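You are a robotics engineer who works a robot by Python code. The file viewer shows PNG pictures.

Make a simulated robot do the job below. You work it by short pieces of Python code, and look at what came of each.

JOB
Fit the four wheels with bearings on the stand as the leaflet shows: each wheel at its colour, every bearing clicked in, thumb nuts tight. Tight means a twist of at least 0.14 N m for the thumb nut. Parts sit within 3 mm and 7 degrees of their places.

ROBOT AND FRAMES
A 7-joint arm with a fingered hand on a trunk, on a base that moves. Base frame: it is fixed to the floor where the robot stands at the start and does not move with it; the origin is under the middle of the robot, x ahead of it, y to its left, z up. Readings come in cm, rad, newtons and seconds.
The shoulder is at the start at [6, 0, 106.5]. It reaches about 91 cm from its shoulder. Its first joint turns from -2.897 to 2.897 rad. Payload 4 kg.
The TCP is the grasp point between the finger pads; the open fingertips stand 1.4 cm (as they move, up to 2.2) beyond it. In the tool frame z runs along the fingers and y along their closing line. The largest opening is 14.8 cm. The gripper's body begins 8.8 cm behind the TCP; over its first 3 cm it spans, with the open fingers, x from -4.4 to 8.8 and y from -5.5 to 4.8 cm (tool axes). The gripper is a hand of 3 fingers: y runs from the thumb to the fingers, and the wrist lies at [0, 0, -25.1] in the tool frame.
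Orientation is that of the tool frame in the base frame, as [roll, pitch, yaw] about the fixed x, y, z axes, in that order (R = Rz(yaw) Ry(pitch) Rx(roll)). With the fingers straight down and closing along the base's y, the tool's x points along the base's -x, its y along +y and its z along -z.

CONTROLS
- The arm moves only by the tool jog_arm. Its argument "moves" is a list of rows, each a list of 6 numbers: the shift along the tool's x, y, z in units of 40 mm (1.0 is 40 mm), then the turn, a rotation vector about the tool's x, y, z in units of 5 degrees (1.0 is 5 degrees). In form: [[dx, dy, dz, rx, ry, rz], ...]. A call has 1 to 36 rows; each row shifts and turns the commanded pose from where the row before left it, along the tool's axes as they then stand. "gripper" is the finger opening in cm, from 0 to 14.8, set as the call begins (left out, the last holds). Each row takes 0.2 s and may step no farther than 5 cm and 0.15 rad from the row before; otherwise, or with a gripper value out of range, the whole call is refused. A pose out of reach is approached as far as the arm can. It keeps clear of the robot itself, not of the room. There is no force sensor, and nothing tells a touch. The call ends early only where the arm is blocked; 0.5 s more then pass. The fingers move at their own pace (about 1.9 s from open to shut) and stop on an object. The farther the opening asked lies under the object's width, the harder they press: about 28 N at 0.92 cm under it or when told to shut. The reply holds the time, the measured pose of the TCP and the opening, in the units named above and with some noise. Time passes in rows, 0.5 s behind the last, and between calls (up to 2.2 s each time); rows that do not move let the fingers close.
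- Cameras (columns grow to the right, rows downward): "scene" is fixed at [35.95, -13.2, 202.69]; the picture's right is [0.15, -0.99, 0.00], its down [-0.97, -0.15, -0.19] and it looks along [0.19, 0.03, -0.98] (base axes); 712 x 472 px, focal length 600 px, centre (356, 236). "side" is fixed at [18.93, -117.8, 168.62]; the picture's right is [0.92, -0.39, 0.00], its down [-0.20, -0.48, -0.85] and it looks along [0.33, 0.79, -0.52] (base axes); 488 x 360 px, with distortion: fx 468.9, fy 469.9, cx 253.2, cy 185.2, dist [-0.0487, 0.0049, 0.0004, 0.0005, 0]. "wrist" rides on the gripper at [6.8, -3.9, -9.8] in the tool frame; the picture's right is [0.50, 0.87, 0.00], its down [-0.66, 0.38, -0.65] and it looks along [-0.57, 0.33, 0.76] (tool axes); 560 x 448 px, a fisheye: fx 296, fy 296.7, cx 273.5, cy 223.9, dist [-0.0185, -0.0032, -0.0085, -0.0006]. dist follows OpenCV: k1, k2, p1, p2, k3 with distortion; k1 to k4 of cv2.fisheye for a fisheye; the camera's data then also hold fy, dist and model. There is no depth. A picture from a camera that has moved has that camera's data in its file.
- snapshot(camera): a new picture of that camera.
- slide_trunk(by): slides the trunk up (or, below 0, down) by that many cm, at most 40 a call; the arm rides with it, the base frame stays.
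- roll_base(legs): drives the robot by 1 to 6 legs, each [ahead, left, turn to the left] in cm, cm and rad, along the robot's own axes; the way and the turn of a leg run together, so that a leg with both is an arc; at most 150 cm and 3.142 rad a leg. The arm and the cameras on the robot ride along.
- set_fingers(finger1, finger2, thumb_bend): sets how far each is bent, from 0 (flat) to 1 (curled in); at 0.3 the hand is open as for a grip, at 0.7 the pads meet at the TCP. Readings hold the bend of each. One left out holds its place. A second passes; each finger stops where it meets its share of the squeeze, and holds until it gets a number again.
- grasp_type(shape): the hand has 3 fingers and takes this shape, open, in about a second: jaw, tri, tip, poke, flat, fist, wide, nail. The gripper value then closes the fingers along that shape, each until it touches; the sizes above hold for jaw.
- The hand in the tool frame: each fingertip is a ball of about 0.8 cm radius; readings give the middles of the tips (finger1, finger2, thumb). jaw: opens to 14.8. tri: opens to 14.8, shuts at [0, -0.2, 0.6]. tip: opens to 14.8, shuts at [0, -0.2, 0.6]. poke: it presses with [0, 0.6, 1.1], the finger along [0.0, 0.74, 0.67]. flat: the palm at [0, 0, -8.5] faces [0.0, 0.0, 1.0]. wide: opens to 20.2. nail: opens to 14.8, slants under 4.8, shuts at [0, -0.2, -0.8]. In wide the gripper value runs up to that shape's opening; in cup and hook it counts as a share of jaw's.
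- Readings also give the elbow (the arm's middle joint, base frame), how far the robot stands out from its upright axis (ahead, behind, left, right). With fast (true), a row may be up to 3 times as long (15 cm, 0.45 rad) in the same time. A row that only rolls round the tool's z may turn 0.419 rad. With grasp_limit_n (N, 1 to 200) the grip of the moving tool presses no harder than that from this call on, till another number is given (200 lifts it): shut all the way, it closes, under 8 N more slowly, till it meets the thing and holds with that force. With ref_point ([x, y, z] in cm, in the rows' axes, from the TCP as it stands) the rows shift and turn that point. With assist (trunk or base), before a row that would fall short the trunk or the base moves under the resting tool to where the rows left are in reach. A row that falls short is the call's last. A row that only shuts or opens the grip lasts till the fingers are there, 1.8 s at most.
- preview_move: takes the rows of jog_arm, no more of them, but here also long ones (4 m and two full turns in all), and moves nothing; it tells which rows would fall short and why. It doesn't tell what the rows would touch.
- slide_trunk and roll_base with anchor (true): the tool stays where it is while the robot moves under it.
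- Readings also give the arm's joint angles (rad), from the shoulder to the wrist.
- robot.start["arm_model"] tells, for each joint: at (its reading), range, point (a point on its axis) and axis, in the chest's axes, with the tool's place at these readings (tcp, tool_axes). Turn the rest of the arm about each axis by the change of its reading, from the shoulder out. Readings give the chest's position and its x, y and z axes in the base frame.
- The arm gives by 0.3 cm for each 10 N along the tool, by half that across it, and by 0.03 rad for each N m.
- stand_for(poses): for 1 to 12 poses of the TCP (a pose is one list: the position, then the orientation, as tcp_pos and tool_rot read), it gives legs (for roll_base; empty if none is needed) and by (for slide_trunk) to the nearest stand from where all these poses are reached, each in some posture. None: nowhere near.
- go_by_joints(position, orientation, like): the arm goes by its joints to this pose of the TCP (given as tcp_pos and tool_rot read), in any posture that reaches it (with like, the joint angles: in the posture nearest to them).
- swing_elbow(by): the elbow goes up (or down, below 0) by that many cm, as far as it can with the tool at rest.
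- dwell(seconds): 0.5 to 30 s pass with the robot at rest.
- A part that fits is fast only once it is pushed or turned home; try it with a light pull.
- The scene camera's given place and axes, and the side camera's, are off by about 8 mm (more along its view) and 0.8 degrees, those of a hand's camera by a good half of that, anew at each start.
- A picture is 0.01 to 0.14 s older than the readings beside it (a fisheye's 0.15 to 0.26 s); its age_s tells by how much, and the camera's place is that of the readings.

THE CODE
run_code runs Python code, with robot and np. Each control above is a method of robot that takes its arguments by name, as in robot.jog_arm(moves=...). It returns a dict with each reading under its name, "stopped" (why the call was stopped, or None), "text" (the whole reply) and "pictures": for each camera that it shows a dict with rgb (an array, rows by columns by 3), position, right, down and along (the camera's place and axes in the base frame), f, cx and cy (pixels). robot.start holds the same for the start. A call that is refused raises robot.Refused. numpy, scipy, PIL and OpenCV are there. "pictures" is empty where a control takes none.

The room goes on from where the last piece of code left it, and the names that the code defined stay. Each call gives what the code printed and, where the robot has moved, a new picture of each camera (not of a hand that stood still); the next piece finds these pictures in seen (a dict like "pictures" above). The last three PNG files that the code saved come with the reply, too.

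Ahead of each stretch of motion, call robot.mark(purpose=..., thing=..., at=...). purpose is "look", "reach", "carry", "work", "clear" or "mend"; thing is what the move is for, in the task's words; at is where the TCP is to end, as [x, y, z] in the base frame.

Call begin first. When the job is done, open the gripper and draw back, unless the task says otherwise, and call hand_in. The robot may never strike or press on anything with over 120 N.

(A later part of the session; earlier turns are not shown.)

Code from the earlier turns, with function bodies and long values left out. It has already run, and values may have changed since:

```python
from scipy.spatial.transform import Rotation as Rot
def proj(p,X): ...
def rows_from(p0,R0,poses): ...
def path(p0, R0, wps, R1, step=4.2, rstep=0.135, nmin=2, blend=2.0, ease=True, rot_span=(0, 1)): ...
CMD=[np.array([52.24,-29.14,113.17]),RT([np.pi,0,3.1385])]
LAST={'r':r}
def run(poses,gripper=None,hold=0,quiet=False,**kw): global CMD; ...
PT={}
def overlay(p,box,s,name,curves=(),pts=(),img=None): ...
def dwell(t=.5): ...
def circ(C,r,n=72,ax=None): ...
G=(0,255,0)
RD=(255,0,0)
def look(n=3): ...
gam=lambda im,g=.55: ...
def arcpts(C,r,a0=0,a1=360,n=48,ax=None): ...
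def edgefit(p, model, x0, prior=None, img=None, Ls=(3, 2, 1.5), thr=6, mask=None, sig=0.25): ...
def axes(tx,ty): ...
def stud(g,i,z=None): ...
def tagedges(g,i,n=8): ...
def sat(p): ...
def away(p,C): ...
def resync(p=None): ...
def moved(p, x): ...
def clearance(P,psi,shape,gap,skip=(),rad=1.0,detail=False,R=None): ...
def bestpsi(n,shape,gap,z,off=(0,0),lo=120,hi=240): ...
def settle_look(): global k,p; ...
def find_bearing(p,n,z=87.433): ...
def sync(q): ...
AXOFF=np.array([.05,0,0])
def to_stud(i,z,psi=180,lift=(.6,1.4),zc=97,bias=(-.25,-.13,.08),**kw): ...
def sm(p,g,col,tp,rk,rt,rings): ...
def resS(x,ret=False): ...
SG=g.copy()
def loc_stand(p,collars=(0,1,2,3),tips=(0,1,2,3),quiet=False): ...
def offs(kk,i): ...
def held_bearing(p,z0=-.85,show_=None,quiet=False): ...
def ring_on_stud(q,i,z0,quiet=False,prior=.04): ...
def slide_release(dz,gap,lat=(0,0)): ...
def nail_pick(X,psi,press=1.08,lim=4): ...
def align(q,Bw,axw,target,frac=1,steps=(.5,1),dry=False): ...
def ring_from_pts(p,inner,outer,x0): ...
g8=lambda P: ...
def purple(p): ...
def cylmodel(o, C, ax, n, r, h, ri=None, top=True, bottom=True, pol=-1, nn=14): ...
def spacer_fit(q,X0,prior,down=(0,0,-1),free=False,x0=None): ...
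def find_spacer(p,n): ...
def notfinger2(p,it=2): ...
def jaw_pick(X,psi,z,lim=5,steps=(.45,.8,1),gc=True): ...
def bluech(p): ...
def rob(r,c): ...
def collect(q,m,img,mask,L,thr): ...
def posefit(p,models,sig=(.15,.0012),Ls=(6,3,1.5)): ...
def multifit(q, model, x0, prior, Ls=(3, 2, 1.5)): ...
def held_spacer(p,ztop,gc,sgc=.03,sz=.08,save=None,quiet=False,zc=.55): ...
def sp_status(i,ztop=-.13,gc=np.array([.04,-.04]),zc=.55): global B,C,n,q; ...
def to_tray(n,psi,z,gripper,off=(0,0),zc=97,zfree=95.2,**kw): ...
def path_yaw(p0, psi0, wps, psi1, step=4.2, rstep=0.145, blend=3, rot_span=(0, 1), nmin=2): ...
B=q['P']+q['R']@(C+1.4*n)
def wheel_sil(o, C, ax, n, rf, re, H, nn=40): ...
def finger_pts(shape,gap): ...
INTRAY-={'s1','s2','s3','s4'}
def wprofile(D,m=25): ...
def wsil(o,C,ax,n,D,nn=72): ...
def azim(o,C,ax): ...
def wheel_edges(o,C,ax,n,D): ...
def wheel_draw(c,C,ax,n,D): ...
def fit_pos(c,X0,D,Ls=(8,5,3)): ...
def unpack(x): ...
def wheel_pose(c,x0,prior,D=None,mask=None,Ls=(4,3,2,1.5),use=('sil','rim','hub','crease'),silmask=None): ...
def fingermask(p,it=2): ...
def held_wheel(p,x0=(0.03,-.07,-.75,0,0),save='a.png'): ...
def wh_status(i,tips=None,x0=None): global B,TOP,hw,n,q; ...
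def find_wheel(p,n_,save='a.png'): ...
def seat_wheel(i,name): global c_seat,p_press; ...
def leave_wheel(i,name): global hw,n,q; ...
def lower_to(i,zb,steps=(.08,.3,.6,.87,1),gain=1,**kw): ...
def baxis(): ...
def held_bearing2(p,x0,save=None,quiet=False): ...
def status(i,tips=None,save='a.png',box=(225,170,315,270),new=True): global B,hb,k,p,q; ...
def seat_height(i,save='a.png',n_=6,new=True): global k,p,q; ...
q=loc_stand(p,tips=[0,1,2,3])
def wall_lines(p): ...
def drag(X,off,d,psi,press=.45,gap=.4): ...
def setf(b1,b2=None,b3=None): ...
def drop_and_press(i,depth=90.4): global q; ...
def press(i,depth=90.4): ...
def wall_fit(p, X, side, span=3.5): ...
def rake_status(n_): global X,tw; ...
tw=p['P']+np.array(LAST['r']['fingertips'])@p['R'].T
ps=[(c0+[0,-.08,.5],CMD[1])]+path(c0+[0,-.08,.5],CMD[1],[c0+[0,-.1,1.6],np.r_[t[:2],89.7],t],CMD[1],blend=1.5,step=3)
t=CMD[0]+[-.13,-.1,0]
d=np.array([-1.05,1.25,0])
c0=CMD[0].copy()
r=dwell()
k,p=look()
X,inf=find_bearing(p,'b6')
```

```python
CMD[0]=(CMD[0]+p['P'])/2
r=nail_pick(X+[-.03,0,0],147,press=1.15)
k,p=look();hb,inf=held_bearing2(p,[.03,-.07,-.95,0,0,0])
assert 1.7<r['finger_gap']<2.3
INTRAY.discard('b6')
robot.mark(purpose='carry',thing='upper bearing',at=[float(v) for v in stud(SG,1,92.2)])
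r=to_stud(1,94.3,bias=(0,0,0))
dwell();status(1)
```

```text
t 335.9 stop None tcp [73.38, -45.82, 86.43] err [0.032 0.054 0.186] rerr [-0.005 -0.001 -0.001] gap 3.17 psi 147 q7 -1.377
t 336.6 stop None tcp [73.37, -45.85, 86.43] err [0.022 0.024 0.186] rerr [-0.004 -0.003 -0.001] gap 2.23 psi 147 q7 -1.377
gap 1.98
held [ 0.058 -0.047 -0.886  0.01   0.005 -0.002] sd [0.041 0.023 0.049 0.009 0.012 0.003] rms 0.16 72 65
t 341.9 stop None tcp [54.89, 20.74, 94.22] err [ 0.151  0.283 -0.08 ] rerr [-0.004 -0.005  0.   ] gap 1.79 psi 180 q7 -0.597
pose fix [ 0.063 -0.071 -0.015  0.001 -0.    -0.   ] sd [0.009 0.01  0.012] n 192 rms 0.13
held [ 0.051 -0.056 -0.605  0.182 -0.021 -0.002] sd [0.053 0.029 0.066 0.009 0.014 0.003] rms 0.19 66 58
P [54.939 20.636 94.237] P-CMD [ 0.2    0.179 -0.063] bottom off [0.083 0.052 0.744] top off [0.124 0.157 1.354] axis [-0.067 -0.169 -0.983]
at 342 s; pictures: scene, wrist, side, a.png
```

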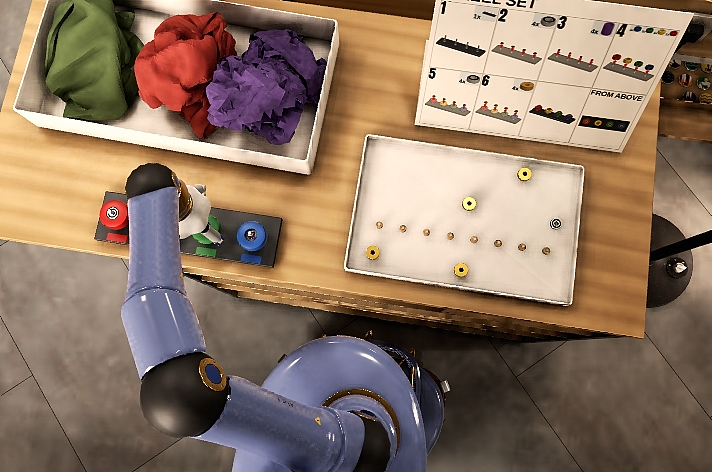

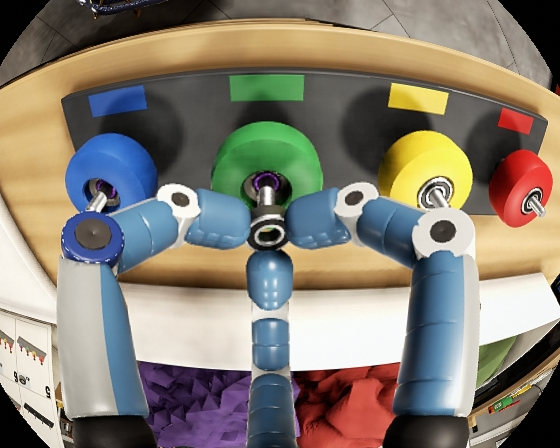

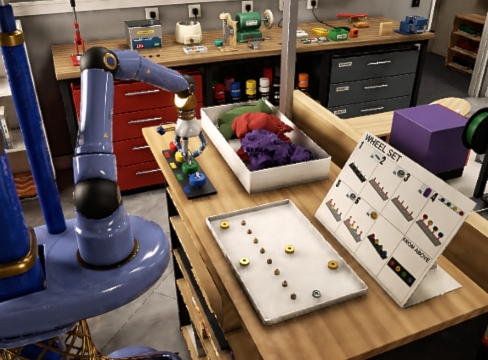

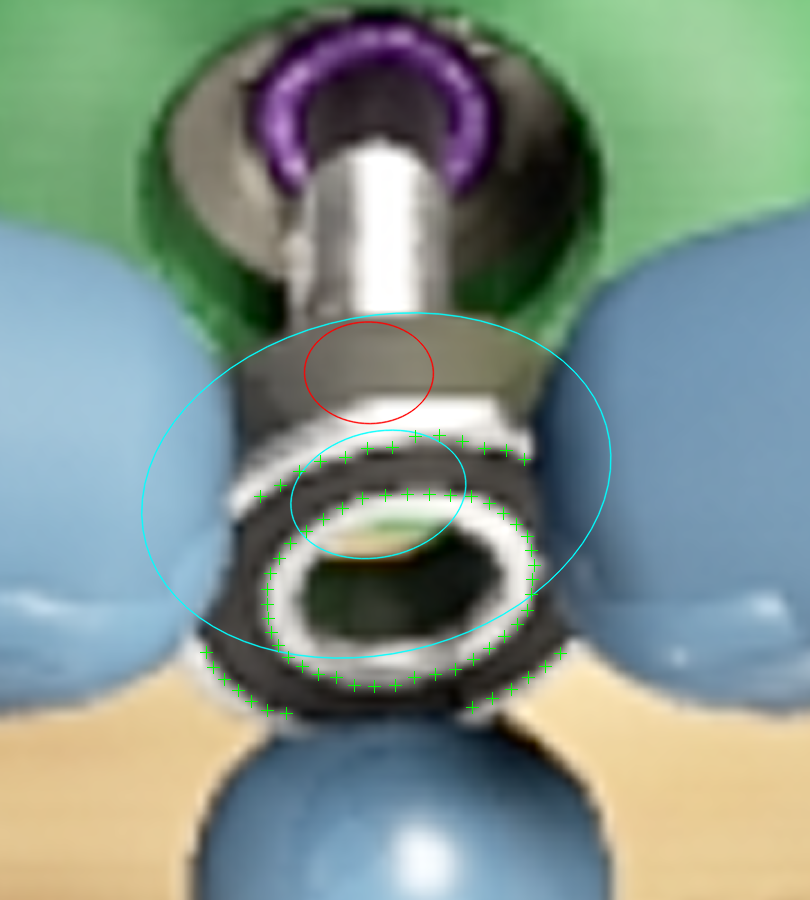

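```python
CMD[0]=q['P'].copy()
tgt=stud(SG,1,SG[6])+AXOFF+[0,0,.2]
t_=align(q,B,baxis(),tgt,frac=.85,dry=True);print(t_)
assert 'every row' in t_
r=align(q,B,baxis(),tgt,frac=.85,steps=(.3,.7,1))
dwell();status(1)
```

```text
every row is in reach
fingertips at the last pose, as now bent (base frame): [[53.9, 21.8, 90.7], [56.3, 20.4, 90.6], [53.9, 18.9, 90.3]]
t 343.4 stop None tcp [54.73, 20.5, 93.75] err [-0.125 -0.081  0.033] rerr [-0.005 -0.007 -0.003] gap 1.79 psi 180 q7 -0.691
pose fix [ 0.071 -0.031  0.057  0.    -0.    -0.001] sd [0.008 0.009 0.011] n 205 rms 0.15
held [ 0.084 -0.125 -0.646  0.186  0.042  0.001] sd [0.058 0.032 0.071 0.009 0.013 0.003] rms 0.18 60 55
P [54.843 20.53  93.788] P-CMD [-0.012 -0.051  0.071] bottom off [-0.113 -0.081  0.302] top off [-0.073 -0.081  0.921] axis [-0.064 -0.001 -0.998]
at 344 s; pictures: scene, wrist, side, a.png
```

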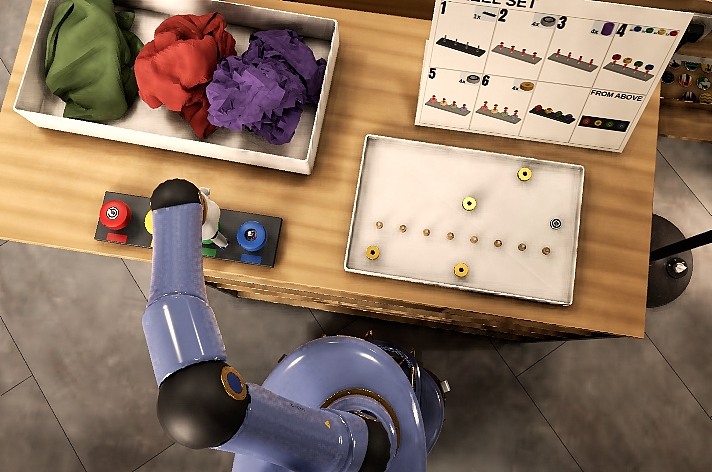

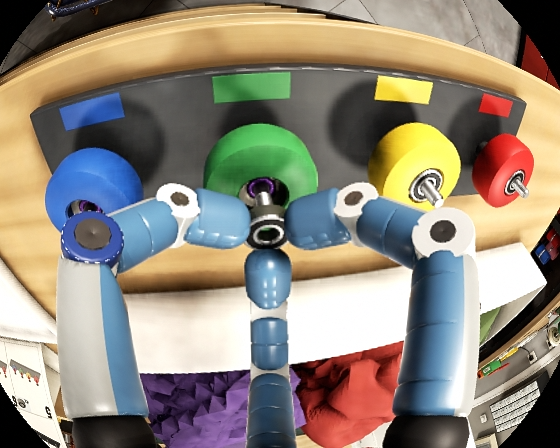

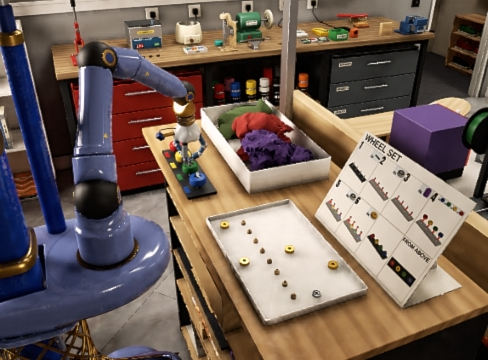

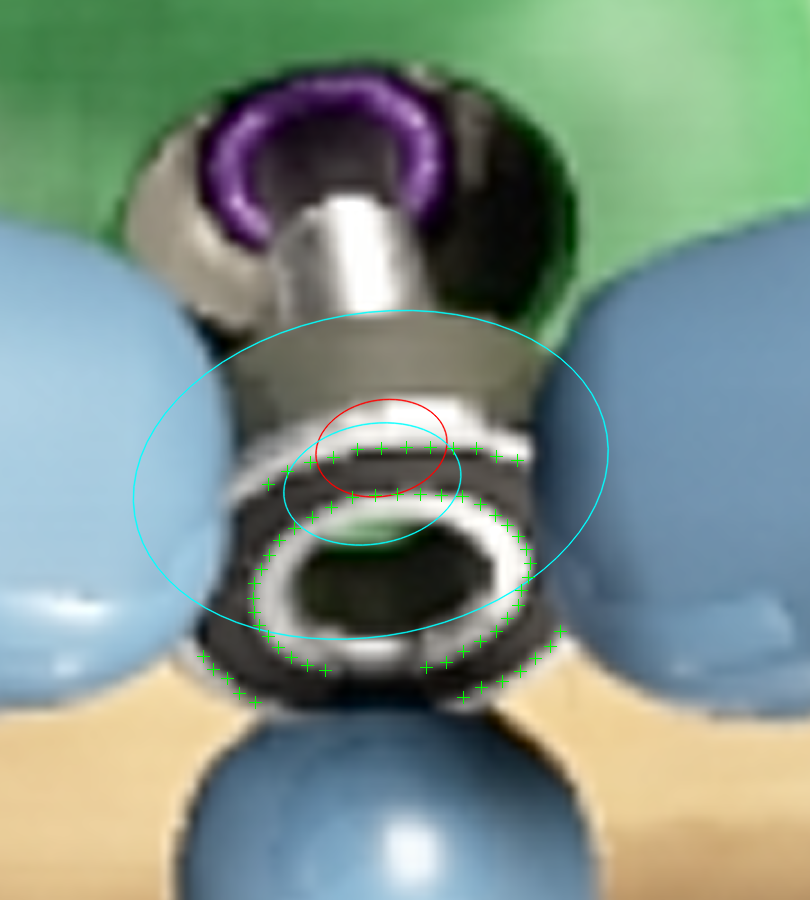

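```python
tgt=stud(SG,1,SG[6])+AXOFF+[-.02,-.015,.1]
r=align(q,B,baxis(),tgt,frac=.7,steps=(.6,1))
dwell();status(1)
```

```text
t 344.8 stop None tcp [54.83, 20.64, 93.58] err [-0.117 -0.007  0.055] rerr [ 0.002 -0.004 -0.003] gap 1.7 psi 180 q7 -0.681
pose fix [ 0.042 -0.01  -0.002 -0.    -0.    -0.001] sd [0.008 0.008 0.01 ] n 205 rms 0.16
held [ 0.105 -0.126 -0.634  0.164  0.007 -0.002] sd [0.058 0.031 0.071 0.009 0.014 0.003] rms 0.13 58 57
P [54.917 20.623 93.543] P-CMD [-0.03  -0.024  0.018] bottom off [-0.03   0.024  0.034] top off [-0.043  0.018  0.654] axis [ 0.02   0.009 -1.   ]
at 345 s; pictures: scene, wrist, side, a.png
```

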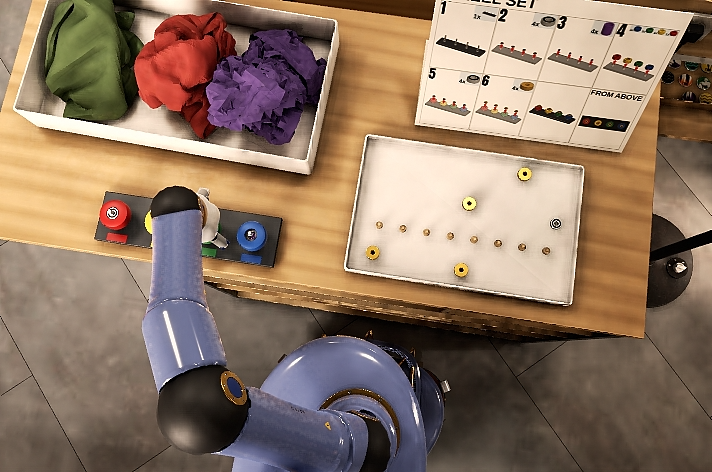

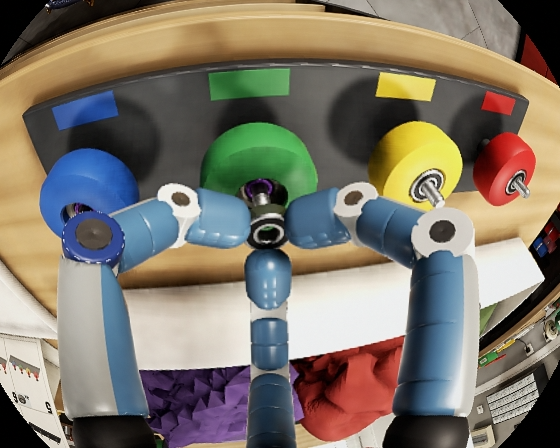

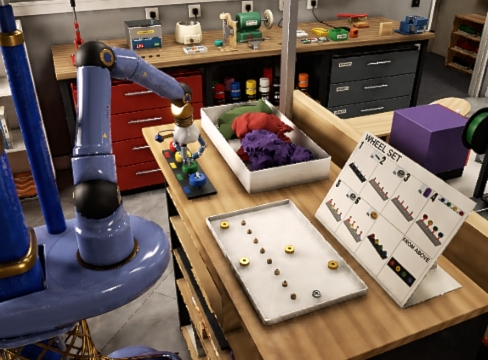

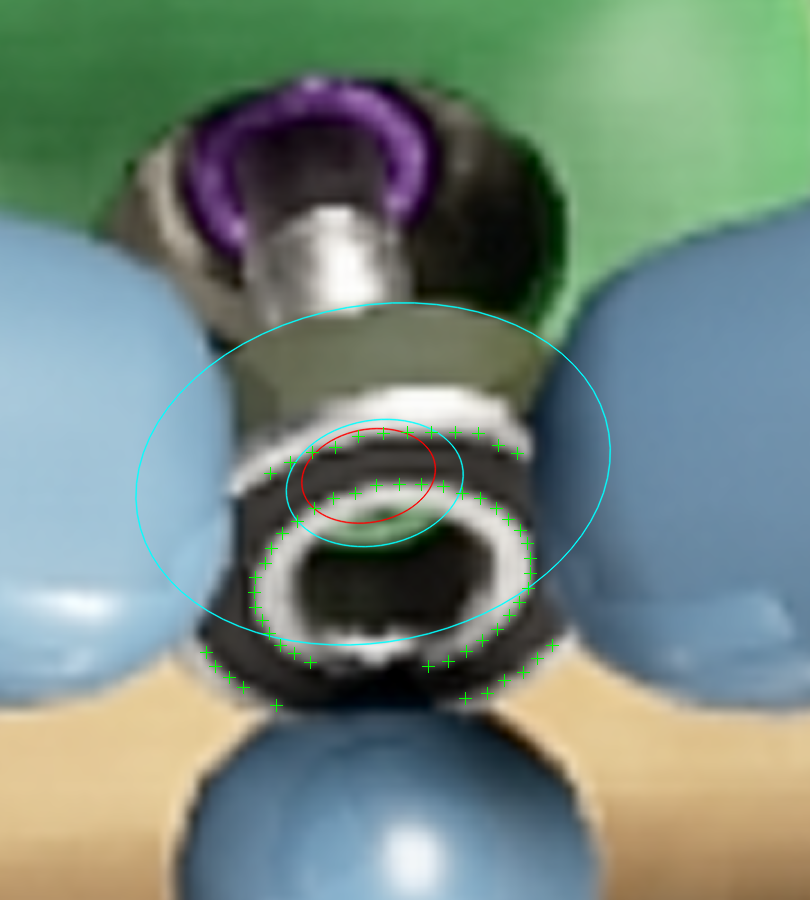

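```python
c0=CMD[0]+[0,-.02,0]
run([(c0-[0,0,d_],CMD[1]) for d_ in(.15,.4,.7,1.05)])
dwell();status(1,save='c.png')
o=B-stud(SG,1,SG[6])-AXOFF
assert o[2]<-.8 and np.hypot(o[0],o[1])<.16
drop_and_press(1)
```

```text
t 346.5 stop None tcp [54.9, 20.59, 92.69] err [-0.047 -0.037  0.215] rerr [ 0.002 -0.004 -0.003] gap 1.67 psi 180 q7 -0.693
pose fix [-0.012  0.004 -0.032  0.001 -0.    -0.001] sd [0.008 0.008 0.01 ] n 194 rms 0.14
held [ 0.027 -0.015 -0.51   0.191 -0.037 -0.   ] sd [0.066 0.035 0.08  0.01  0.016 0.003] rms 0.13 61 54
P [54.875 20.573 92.567] P-CMD [-0.072 -0.055  0.092] bottom off [ 0.079  0.019 -1.04 ] top off [ 0.052  0.042 -0.421] axis [ 0.044 -0.037 -0.998]
t 348.1 stop None tcp [54.89, 20.61, 92.66] err [-0.021  0.01   0.139] rerr [ 0.002 -0.004 -0.003] gap 2.56 psi 180 q7 -0.695
t 349.2 stop None tcp [54.72, 20.43, 92.39] err [-0.079 -0.057 -0.01 ] rerr [ 0.002 -0.004 -0.001] gap 2.59 psi 180 q7 -0.625
P [54.716 20.448 92.419] P-CMD [-0.083 -0.039  0.019] wheel [ 0.129 -0.008 91.856] [0.001 0.023] [43, 13] bearing [-0.022 -0.022 92.361] n 68 41 proud 0.505
Traceback (most recent call last):
  File "code140", line 6, in <module>
    drop_and_press(1)
    ~~~~~~~~~~~~~~^^^
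  File "code129", line 9, in drop_and_press
    assert x0[2]-W[2]<.35
           ^^^^^^^^^^^^^^
AssertionError
at 349 s; pictures: scene, wrist, side, c.png, b.png
```

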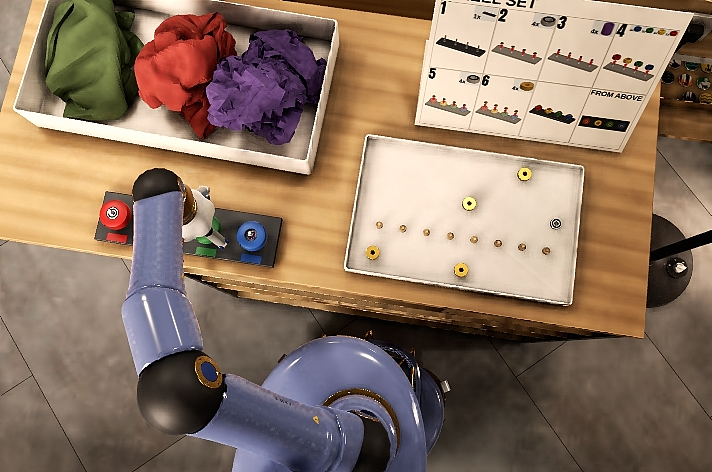

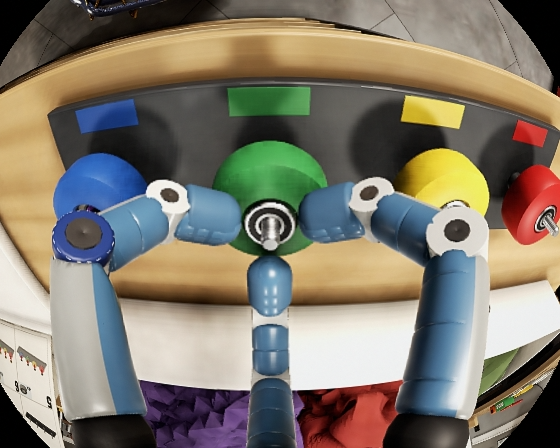

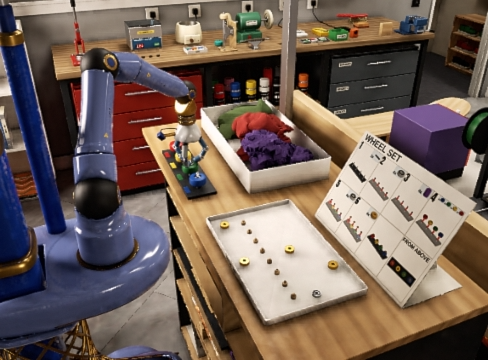

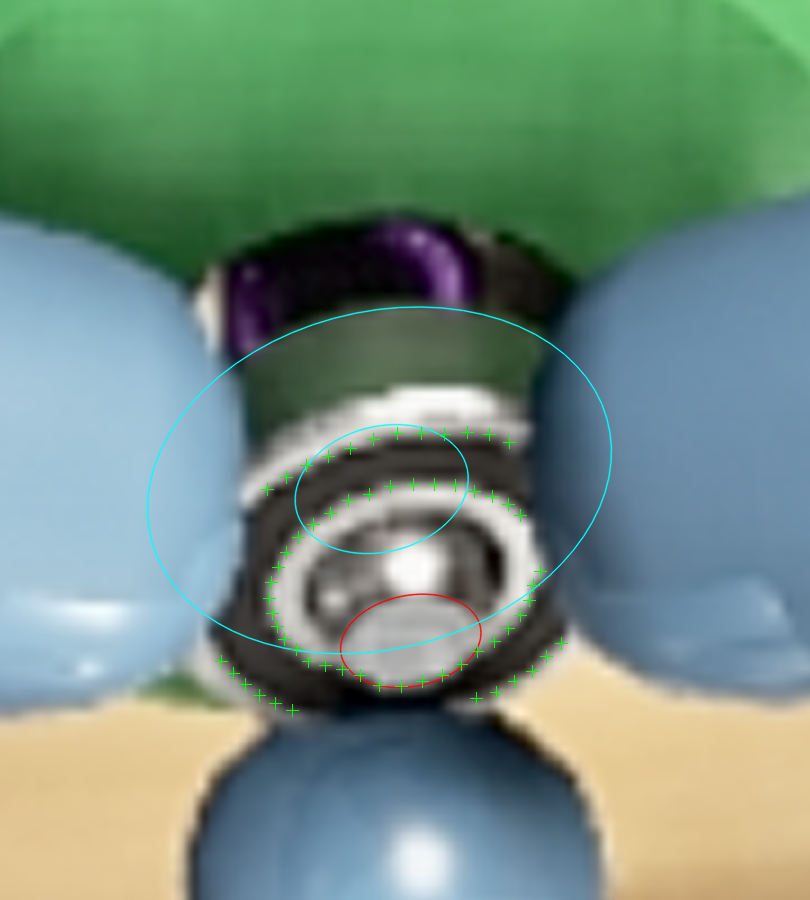

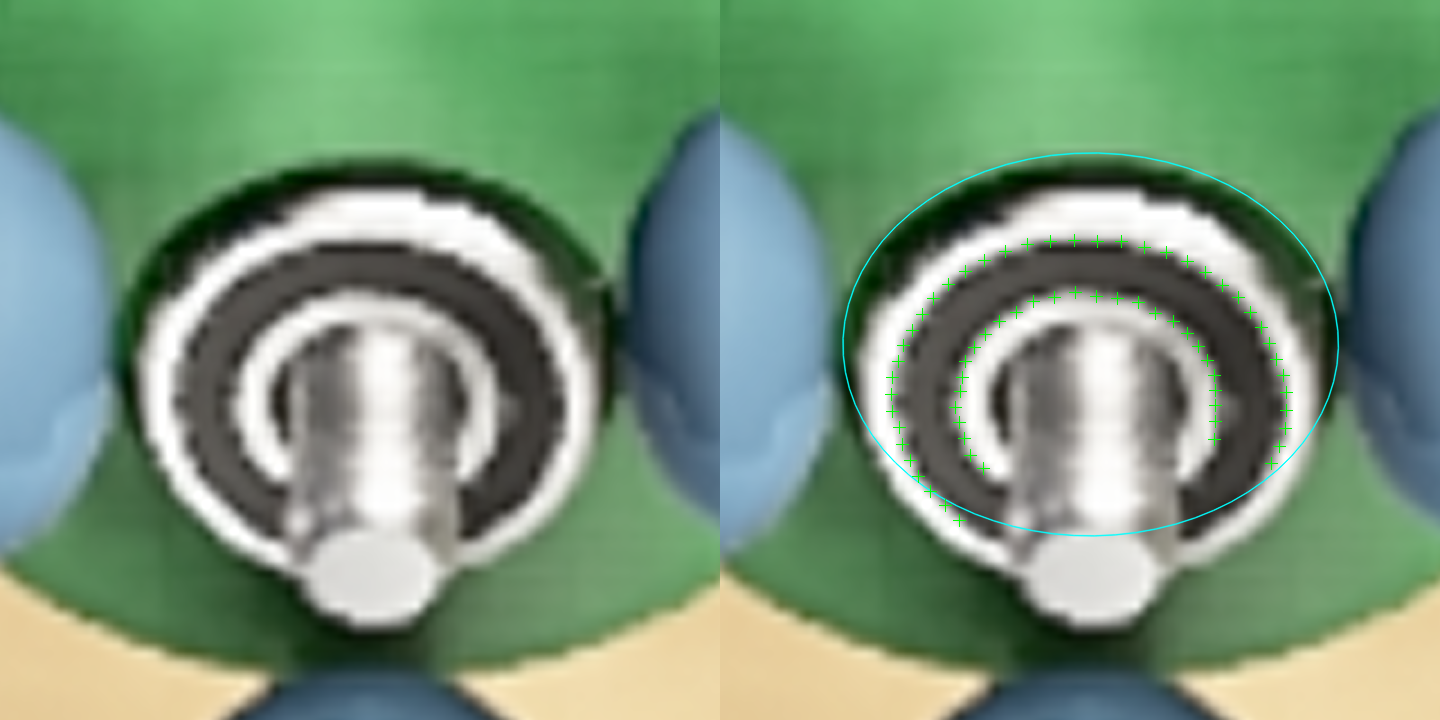

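```python
k,p=look(6);q=loc_stand(p,tips=[0,1,2,3],quiet=True);m=fingermask(p,2);S=stud(SG,1,0);a=away(q,stud(SG,1,92))
def model(x):
    ax,n=axes(x[3],x[4]);return [(arcpts(x[:3],.617,a+50,a+310,30,ax),-1),(arcpts(x[:3],.918,a+35,a+325,44,ax),1)]
x,inf=edgefit(q,model,[S[0]+.05,S[1],92.33,0,-.05],prior=lambda x:(x[:2]-S[:2]-[.06,0])/.05,mask=m,Ls=(2.5,2,1.5),thr=10)
print(x-np.r_[S,0,0],inf['rms'],inf['n'],inf['sd'],'normal',axes(x[3],x[4])[1])
```

```text
[ 0.045 -0.017 92.336  0.041 -0.118] 0.17044149312764256 74 [0.036 0.003 0.042 0.011 0.016] normal [-0.117 -0.041  0.992]
at 349 s; pictures: none, as the robot has not moved
```

```python
S1=stud(SG,1,92.4)+AXOFF+[.08,.03,0]
c0=CMD[0]+np.r_[(S1-q['P'])[:2]*.8,0]
run([(np.r_[c0[:2],z_],CMD[1]) for z_ in(92.6,92.62,92.6,92.5,92.25,92.0,91.75,91.55)],gripper=1.1)
settle_look();q=loc_stand(p,tips=[0,1,2,3]);print(q['P'],q['P']-CMD[0],LAST['r']['finger_gap'],LAST['r']['fingertips'])
overlay(p,(215,170,325,290),8,'a.png',img=gam(p['rgbf'],.7),curves=[(proj(q,circ(stud(SG,1,z_)+AXOFF,.918)),c_) for z_,c_ in((92.1,RD),(92.35,G))]);
```

```text
t 351.0 stop None tcp [54.97, 20.4, 91.64] err [ 0.088 -0.119  0.09 ] rerr [ 0.002 -0.004 -0.001] gap 1.15 psi 180 q7 -0.632
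pose fix [-0.036  0.016  0.027  0.    -0.001 -0.001] sd [0.006 0.007 0.009] n 202 rms 0.17
[54.894 20.458 91.72 ] [ 0.012 -0.061  0.17 ] 1.14 [[1.06, 0.72, -0.91], [-1.16, 0.57, -0.91], [-0.04, -1.32, -0.89]]
at 352 s; pictures: scene, wrist, side, a.png
```

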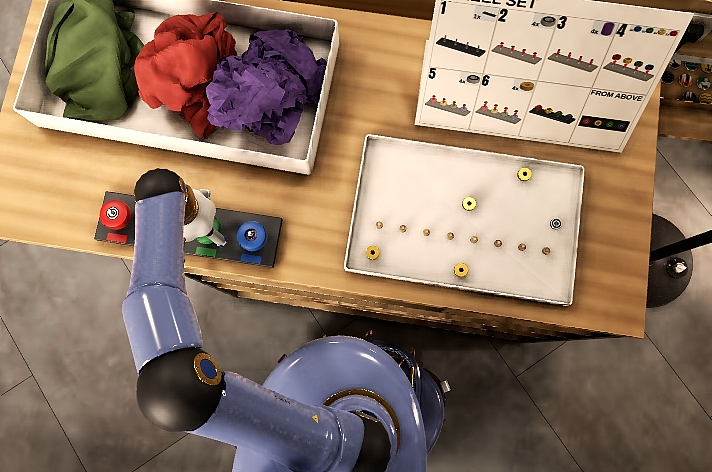

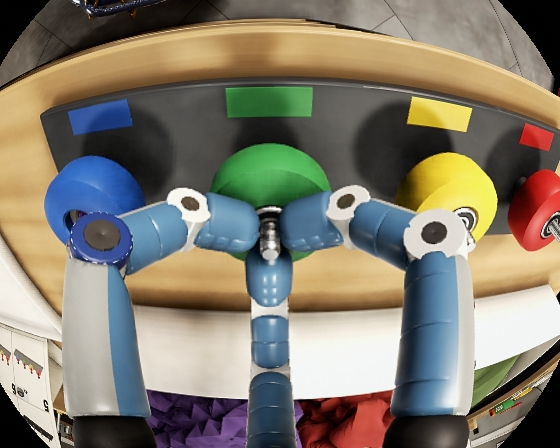

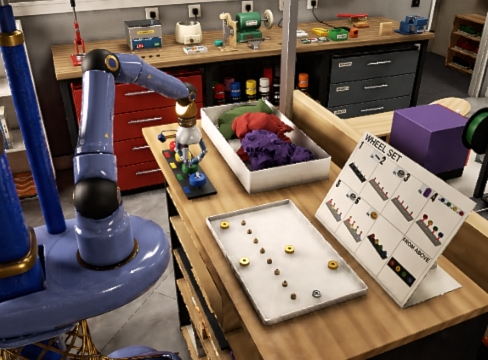

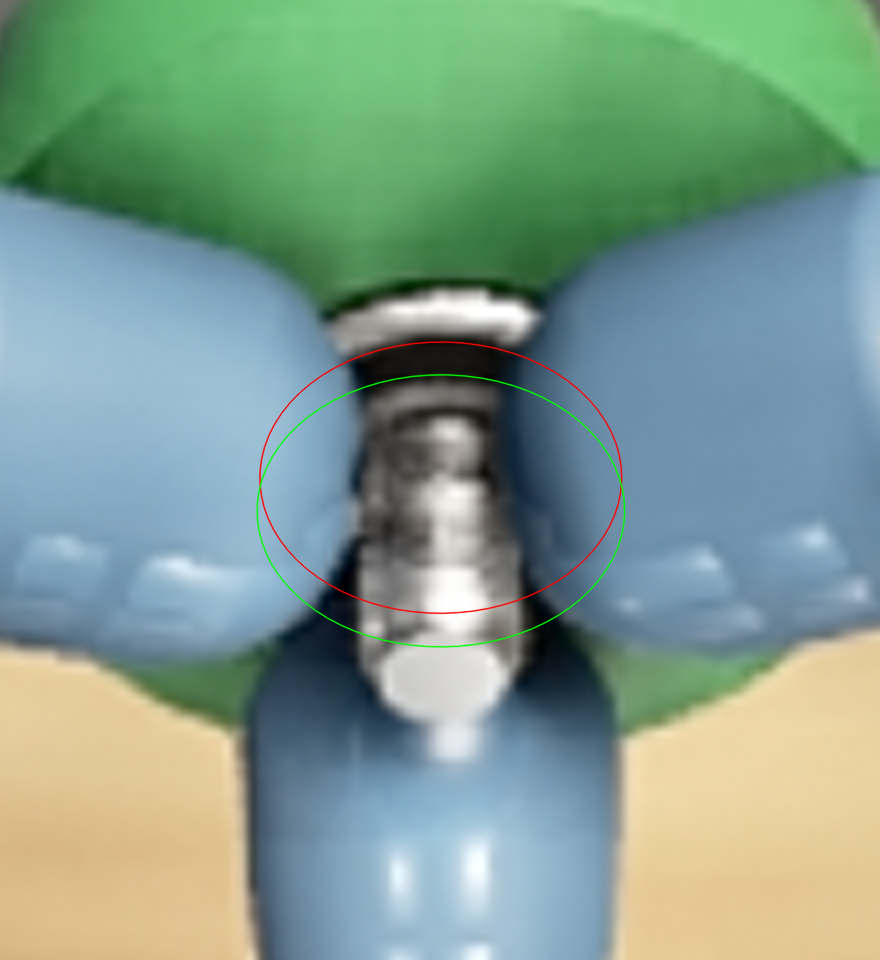

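```python
c0=CMD[0].copy()
run([(np.r_[c0[:2],z_],CMD[1]) for z_ in(91.25,90.85,90.4)])
robot.mark(purpose='clear',thing='upper bearing',at=[float(v) for v in stud(SG,1,95.2)])
run([(np.r_[c0[:2],z_],CMD[1]) for z_ in(91.6,92.3,92.6)],gripper=3.1)
dwell();xb_,W=seat_height(1)
```

```text
t 352.6 stop None tcp [54.87, 20.47, 91.56] err [-0.012 -0.049  1.16 ] rerr [ 0.006 -0.008  0.001] gap 1.51 psi 180 q7 -0.637
t 353.6 stop None tcp [54.77, 20.4, 92.57] err [-0.112 -0.119 -0.03 ] rerr [ 0.003 -0.004 -0.001] gap 2.95 psi 180 q7 -0.616
P [54.808 20.48  92.535] P-CMD [-0.074 -0.039 -0.065] wheel [ 0.082  0.006 91.899] [-0.002  0.012] [48, 14] bearing [ 0.067  0.002 92.005] n 74 71 proud 0.106
at 354 s; pictures: scene, wrist, side, a.png
```

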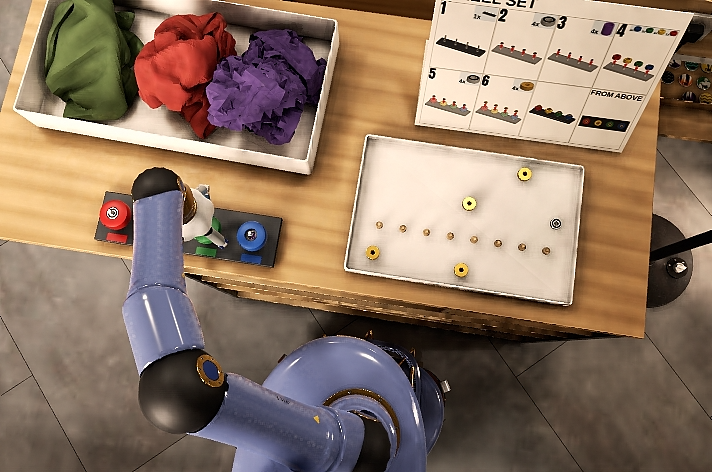

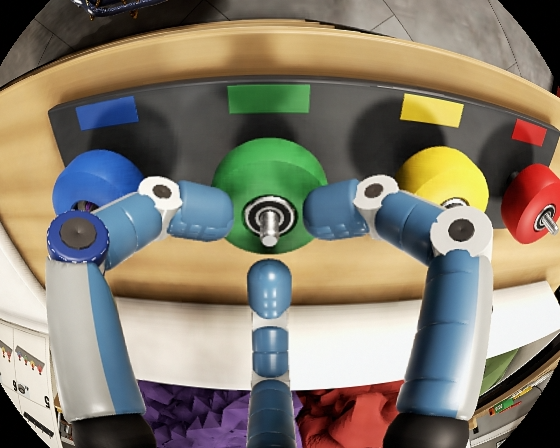

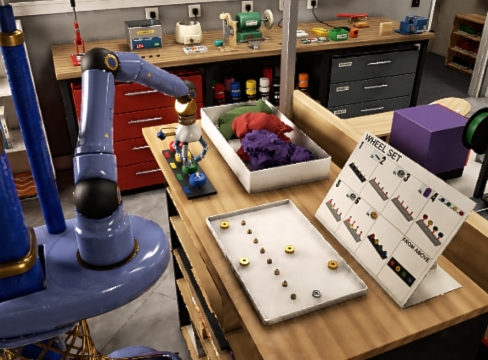

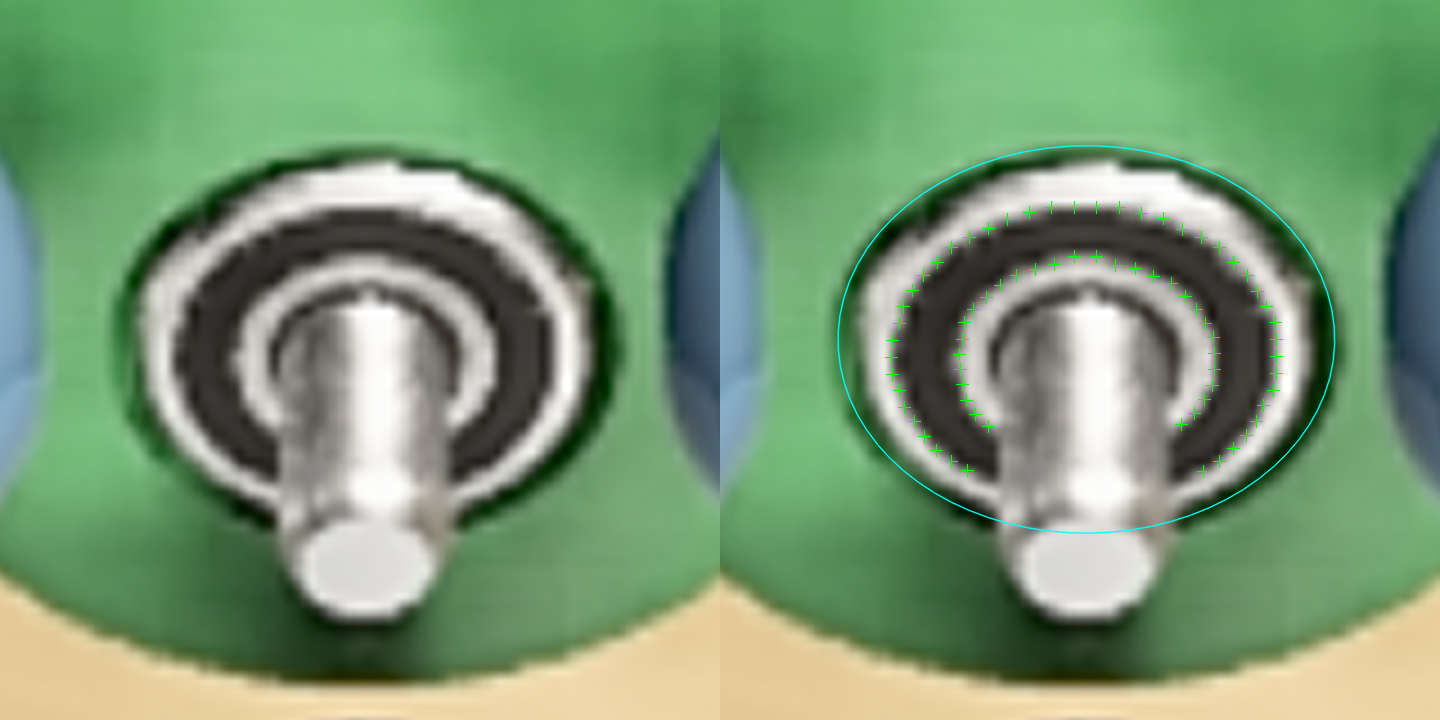

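```python
CMD[0]=(CMD[0]+q['P'])/2;CMD[1]=Rot.from_rotvec([.001,-.003,-.001]).as_matrix()@CMD[1]
robot.mark(purpose='reach',thing='upper bearing',at=[66.64,-46.48,86.4])
r=to_tray('b8',150,89.4,None,off=(.1,0))
settle_look();X,inf=find_bearing(p,'b8');cl=clearance([*X[:2],86.35],150,'nail',3.1,('b8',),rad=.85,detail=True);print(cl)
assert inf['n']>70 and inf['rms']<.25 and cl[0][0]>.2
CMD[0]=p['P'].copy()
r=nail_pick(X,150,press=1.15)
k,p=look();hb,inf=held_bearing2(p,[.03,-.07,-.95,0,0,0])
assert 1.7<r['finger_gap']<2.3
INTRAY.discard('b8')
robot.mark(purpose='carry',thing='upper bearing',at=[float(v) for v in stud(SG,0,92.2)])
r=to_stud(0,94.25,bias=(-.1,-.05,0))
dwell();status(0)
```

```text
t 358.9 stop None tcp [66.73, -46.51, 89.42] err [-0.012 -0.033  0.02 ] rerr [-0.004  0.001 -0.004] gap 2.94 psi 150 q7 -1.571
bearing b8 [ 66.522 -46.418  87.395] vs map [-0.12   0.059  0.035] rms 0.16 96 rel [-0.227 -0.005 -2.063]
[(np.float64(0.79), 'wallR'), (np.float64(2.57), 'peg7'), (np.float64(4.26), 'peg6'), (np.float64(6.53), 'peg5')]
t 360.7 stop None tcp [66.38, -46.66, 86.57] err [-0.142 -0.242  0.325] rerr [-0.006 -0.002 -0.003] gap 3.04 psi 150 q7 -1.595
t 361.4 stop None tcp [66.43, -46.65, 86.56] err [-0.092 -0.232  0.315] rerr [-0.006 -0.004 -0.002] gap 2.1 psi 150 q7 -1.595
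gap 1.74
held [ 0.099  0.184 -0.987  0.004  0.018 -0.002] sd [0.033 0.02  0.04  0.008 0.009 0.002] rms 0.14 82 81
t 366.4 stop None tcp [54.58, 11.21, 94.1] err [-0.031 -0.282 -0.15 ] rerr [-0.001 -0.001  0.   ] gap 1.67 psi 180 q7 -0.742
pose fix [ 0.042  0.075 -0.078  0.    -0.    -0.001] sd [0.011 0.01  0.021] n 151 rms 0.11
held [ 0.047  0.172 -0.802  0.121  0.141 -0.001] sd [0.058 0.034 0.069 0.008 0.012 0.003] rms 0.13 59 52
P [54.553 11.28  94.036] P-CMD [-0.058 -0.212 -0.214] bottom off [-0.224 -0.111  0.742] top off [-0.113 -0.091  1.351] axis [-0.18  -0.032 -0.983]
at 367 s; pictures: scene, wrist, side, a.png
```

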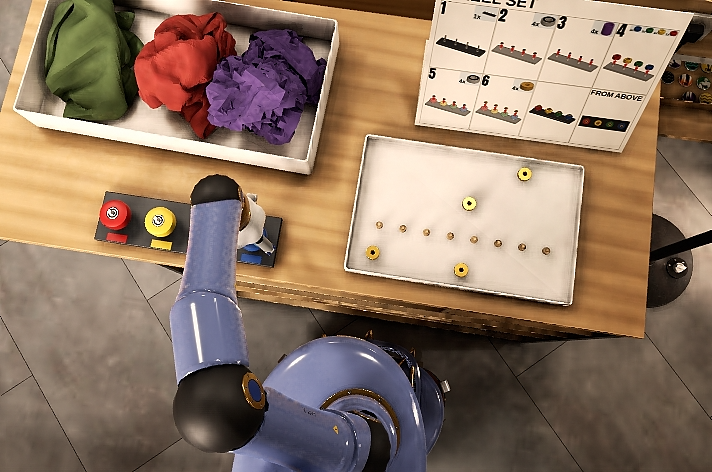

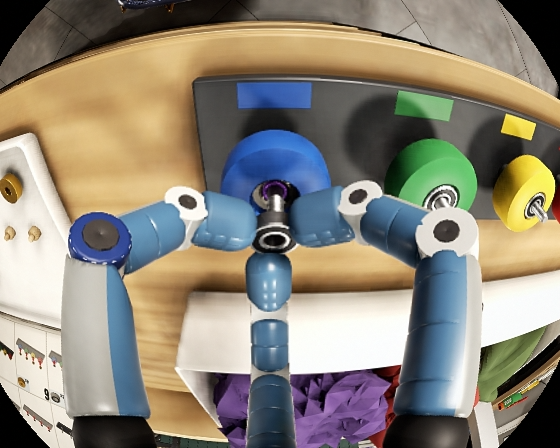

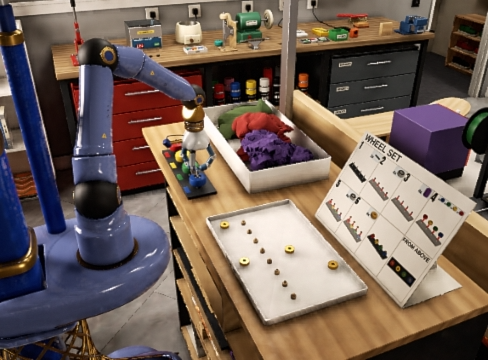

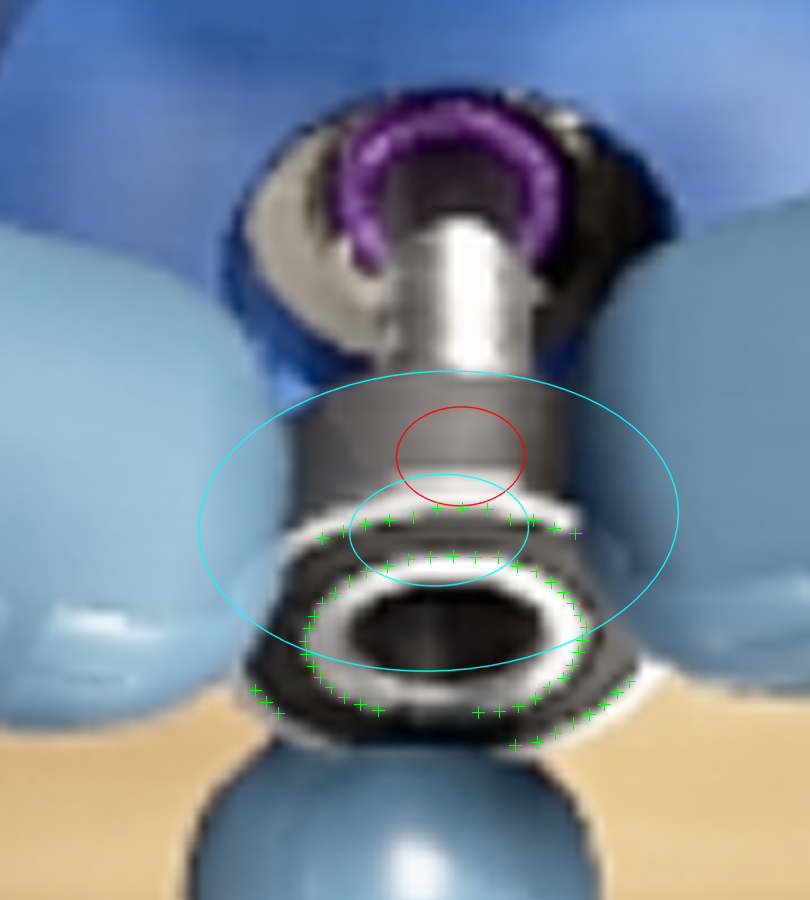

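```python
CMD[0]=q['P'].copy()
tgt=stud(SG,0,SG[6])+AXOFF+[0,0,.18]
t_=align(q,B,baxis(),tgt,frac=.9,dry=True);print(t_)
assert 'every row' in t_
r=align(q,B,baxis(),tgt,frac=.9,steps=(.3,.7,1))
dwell();status(0)
```

```text
every row is in reach
fingertips at the last pose, as now bent (base frame): [[53.9, 13.0, 90.4], [56.4, 11.4, 90.7], [54.0, 10.3, 90.3]]
t 367.7 stop None tcp [54.8, 11.41, 93.73] err [-0.008  0.014  0.246] rerr [ 0.     0.003 -0.002] gap 1.67 psi 180 q7 -0.653
pose fix [ 0.057  0.084  0.04   0.001 -0.    -0.001] sd [0.011 0.009 0.018] n 145 rms 0.13
held [ 0.016  0.185 -0.763  0.12   0.142 -0.002] sd [0.059 0.035 0.07  0.008 0.012 0.003] rms 0.14 59 54
P [54.89  11.501 93.658] P-CMD [0.081 0.105 0.174] bottom off [0.12  0.103 0.32 ] top off [0.135 0.107 0.94 ] axis [-0.023 -0.006 -1.   ]
at 368 s; pictures: scene, wrist, side, a.png
```

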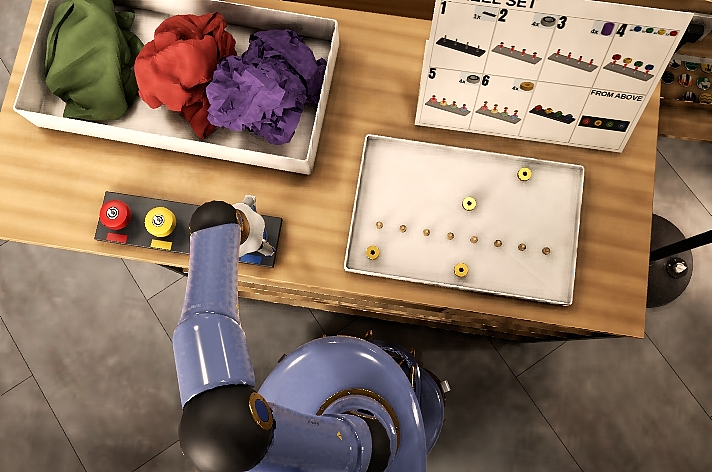

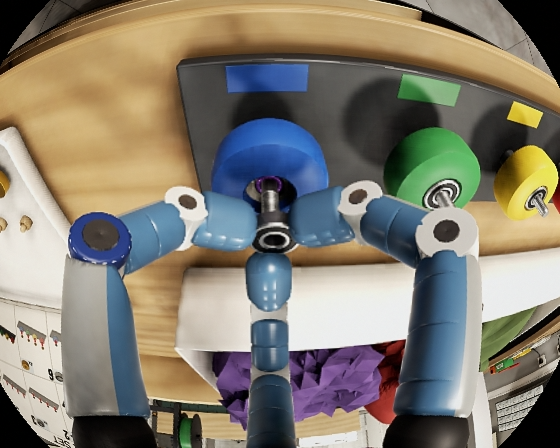

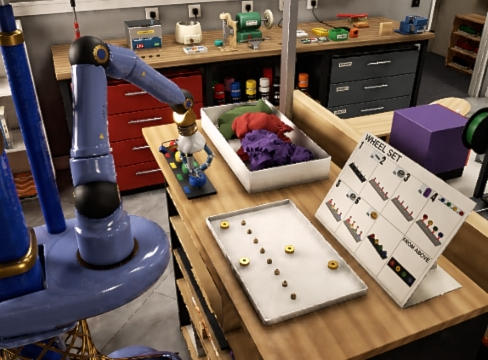

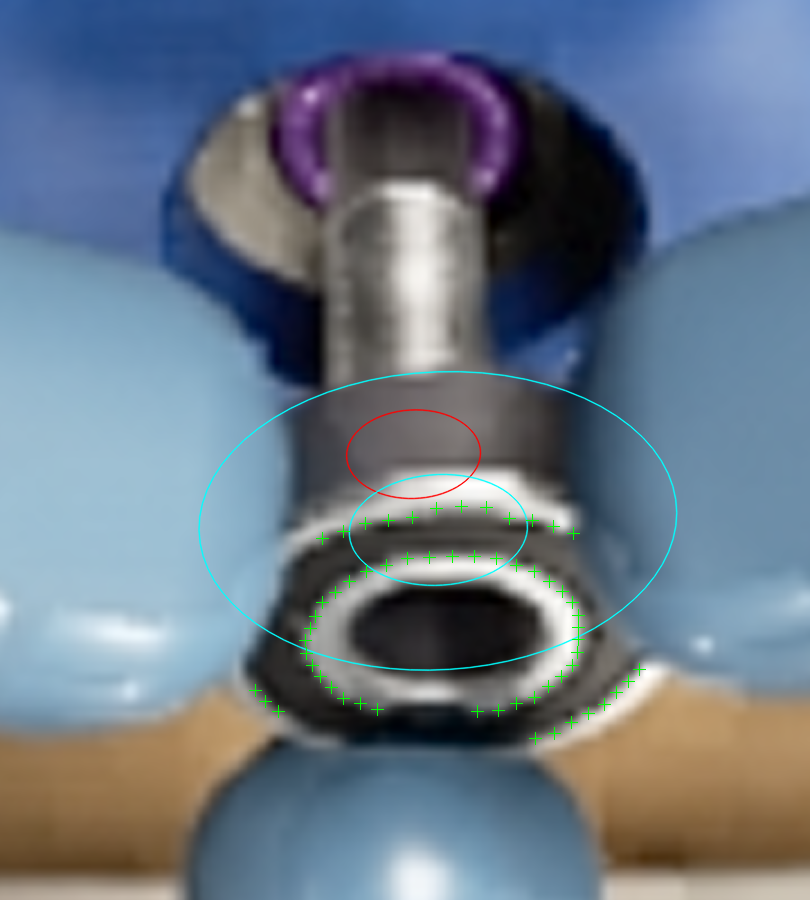

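```python
run([(CMD[0]+[-.1,-.08,-.18],CMD[1])])
dwell();status(0)
```

```text
t 368.9 stop None tcp [54.67, 11.37, 93.4] err [-0.038  0.054  0.096] rerr [-0.001  0.003  0.   ] gap 1.67 psi 180 q7 -0.653
pose fix [ 0.075  0.089  0.012  0.    -0.    -0.001] sd [0.011 0.009 0.019] n 144 rms 0.13
held [ 0.025  0.194 -0.772  0.132  0.147  0.   ] sd [0.066 0.039 0.079 0.009 0.012 0.003] rms 0.13 59 56
P [54.775 11.507 93.438] P-CMD [0.067 0.191 0.135] bottom off [-0.005  0.116  0.11 ] top off [0.016 0.125 0.73 ] axis [-0.034 -0.013 -0.999]
at 369 s; pictures: scene, wrist, side, a.png
```

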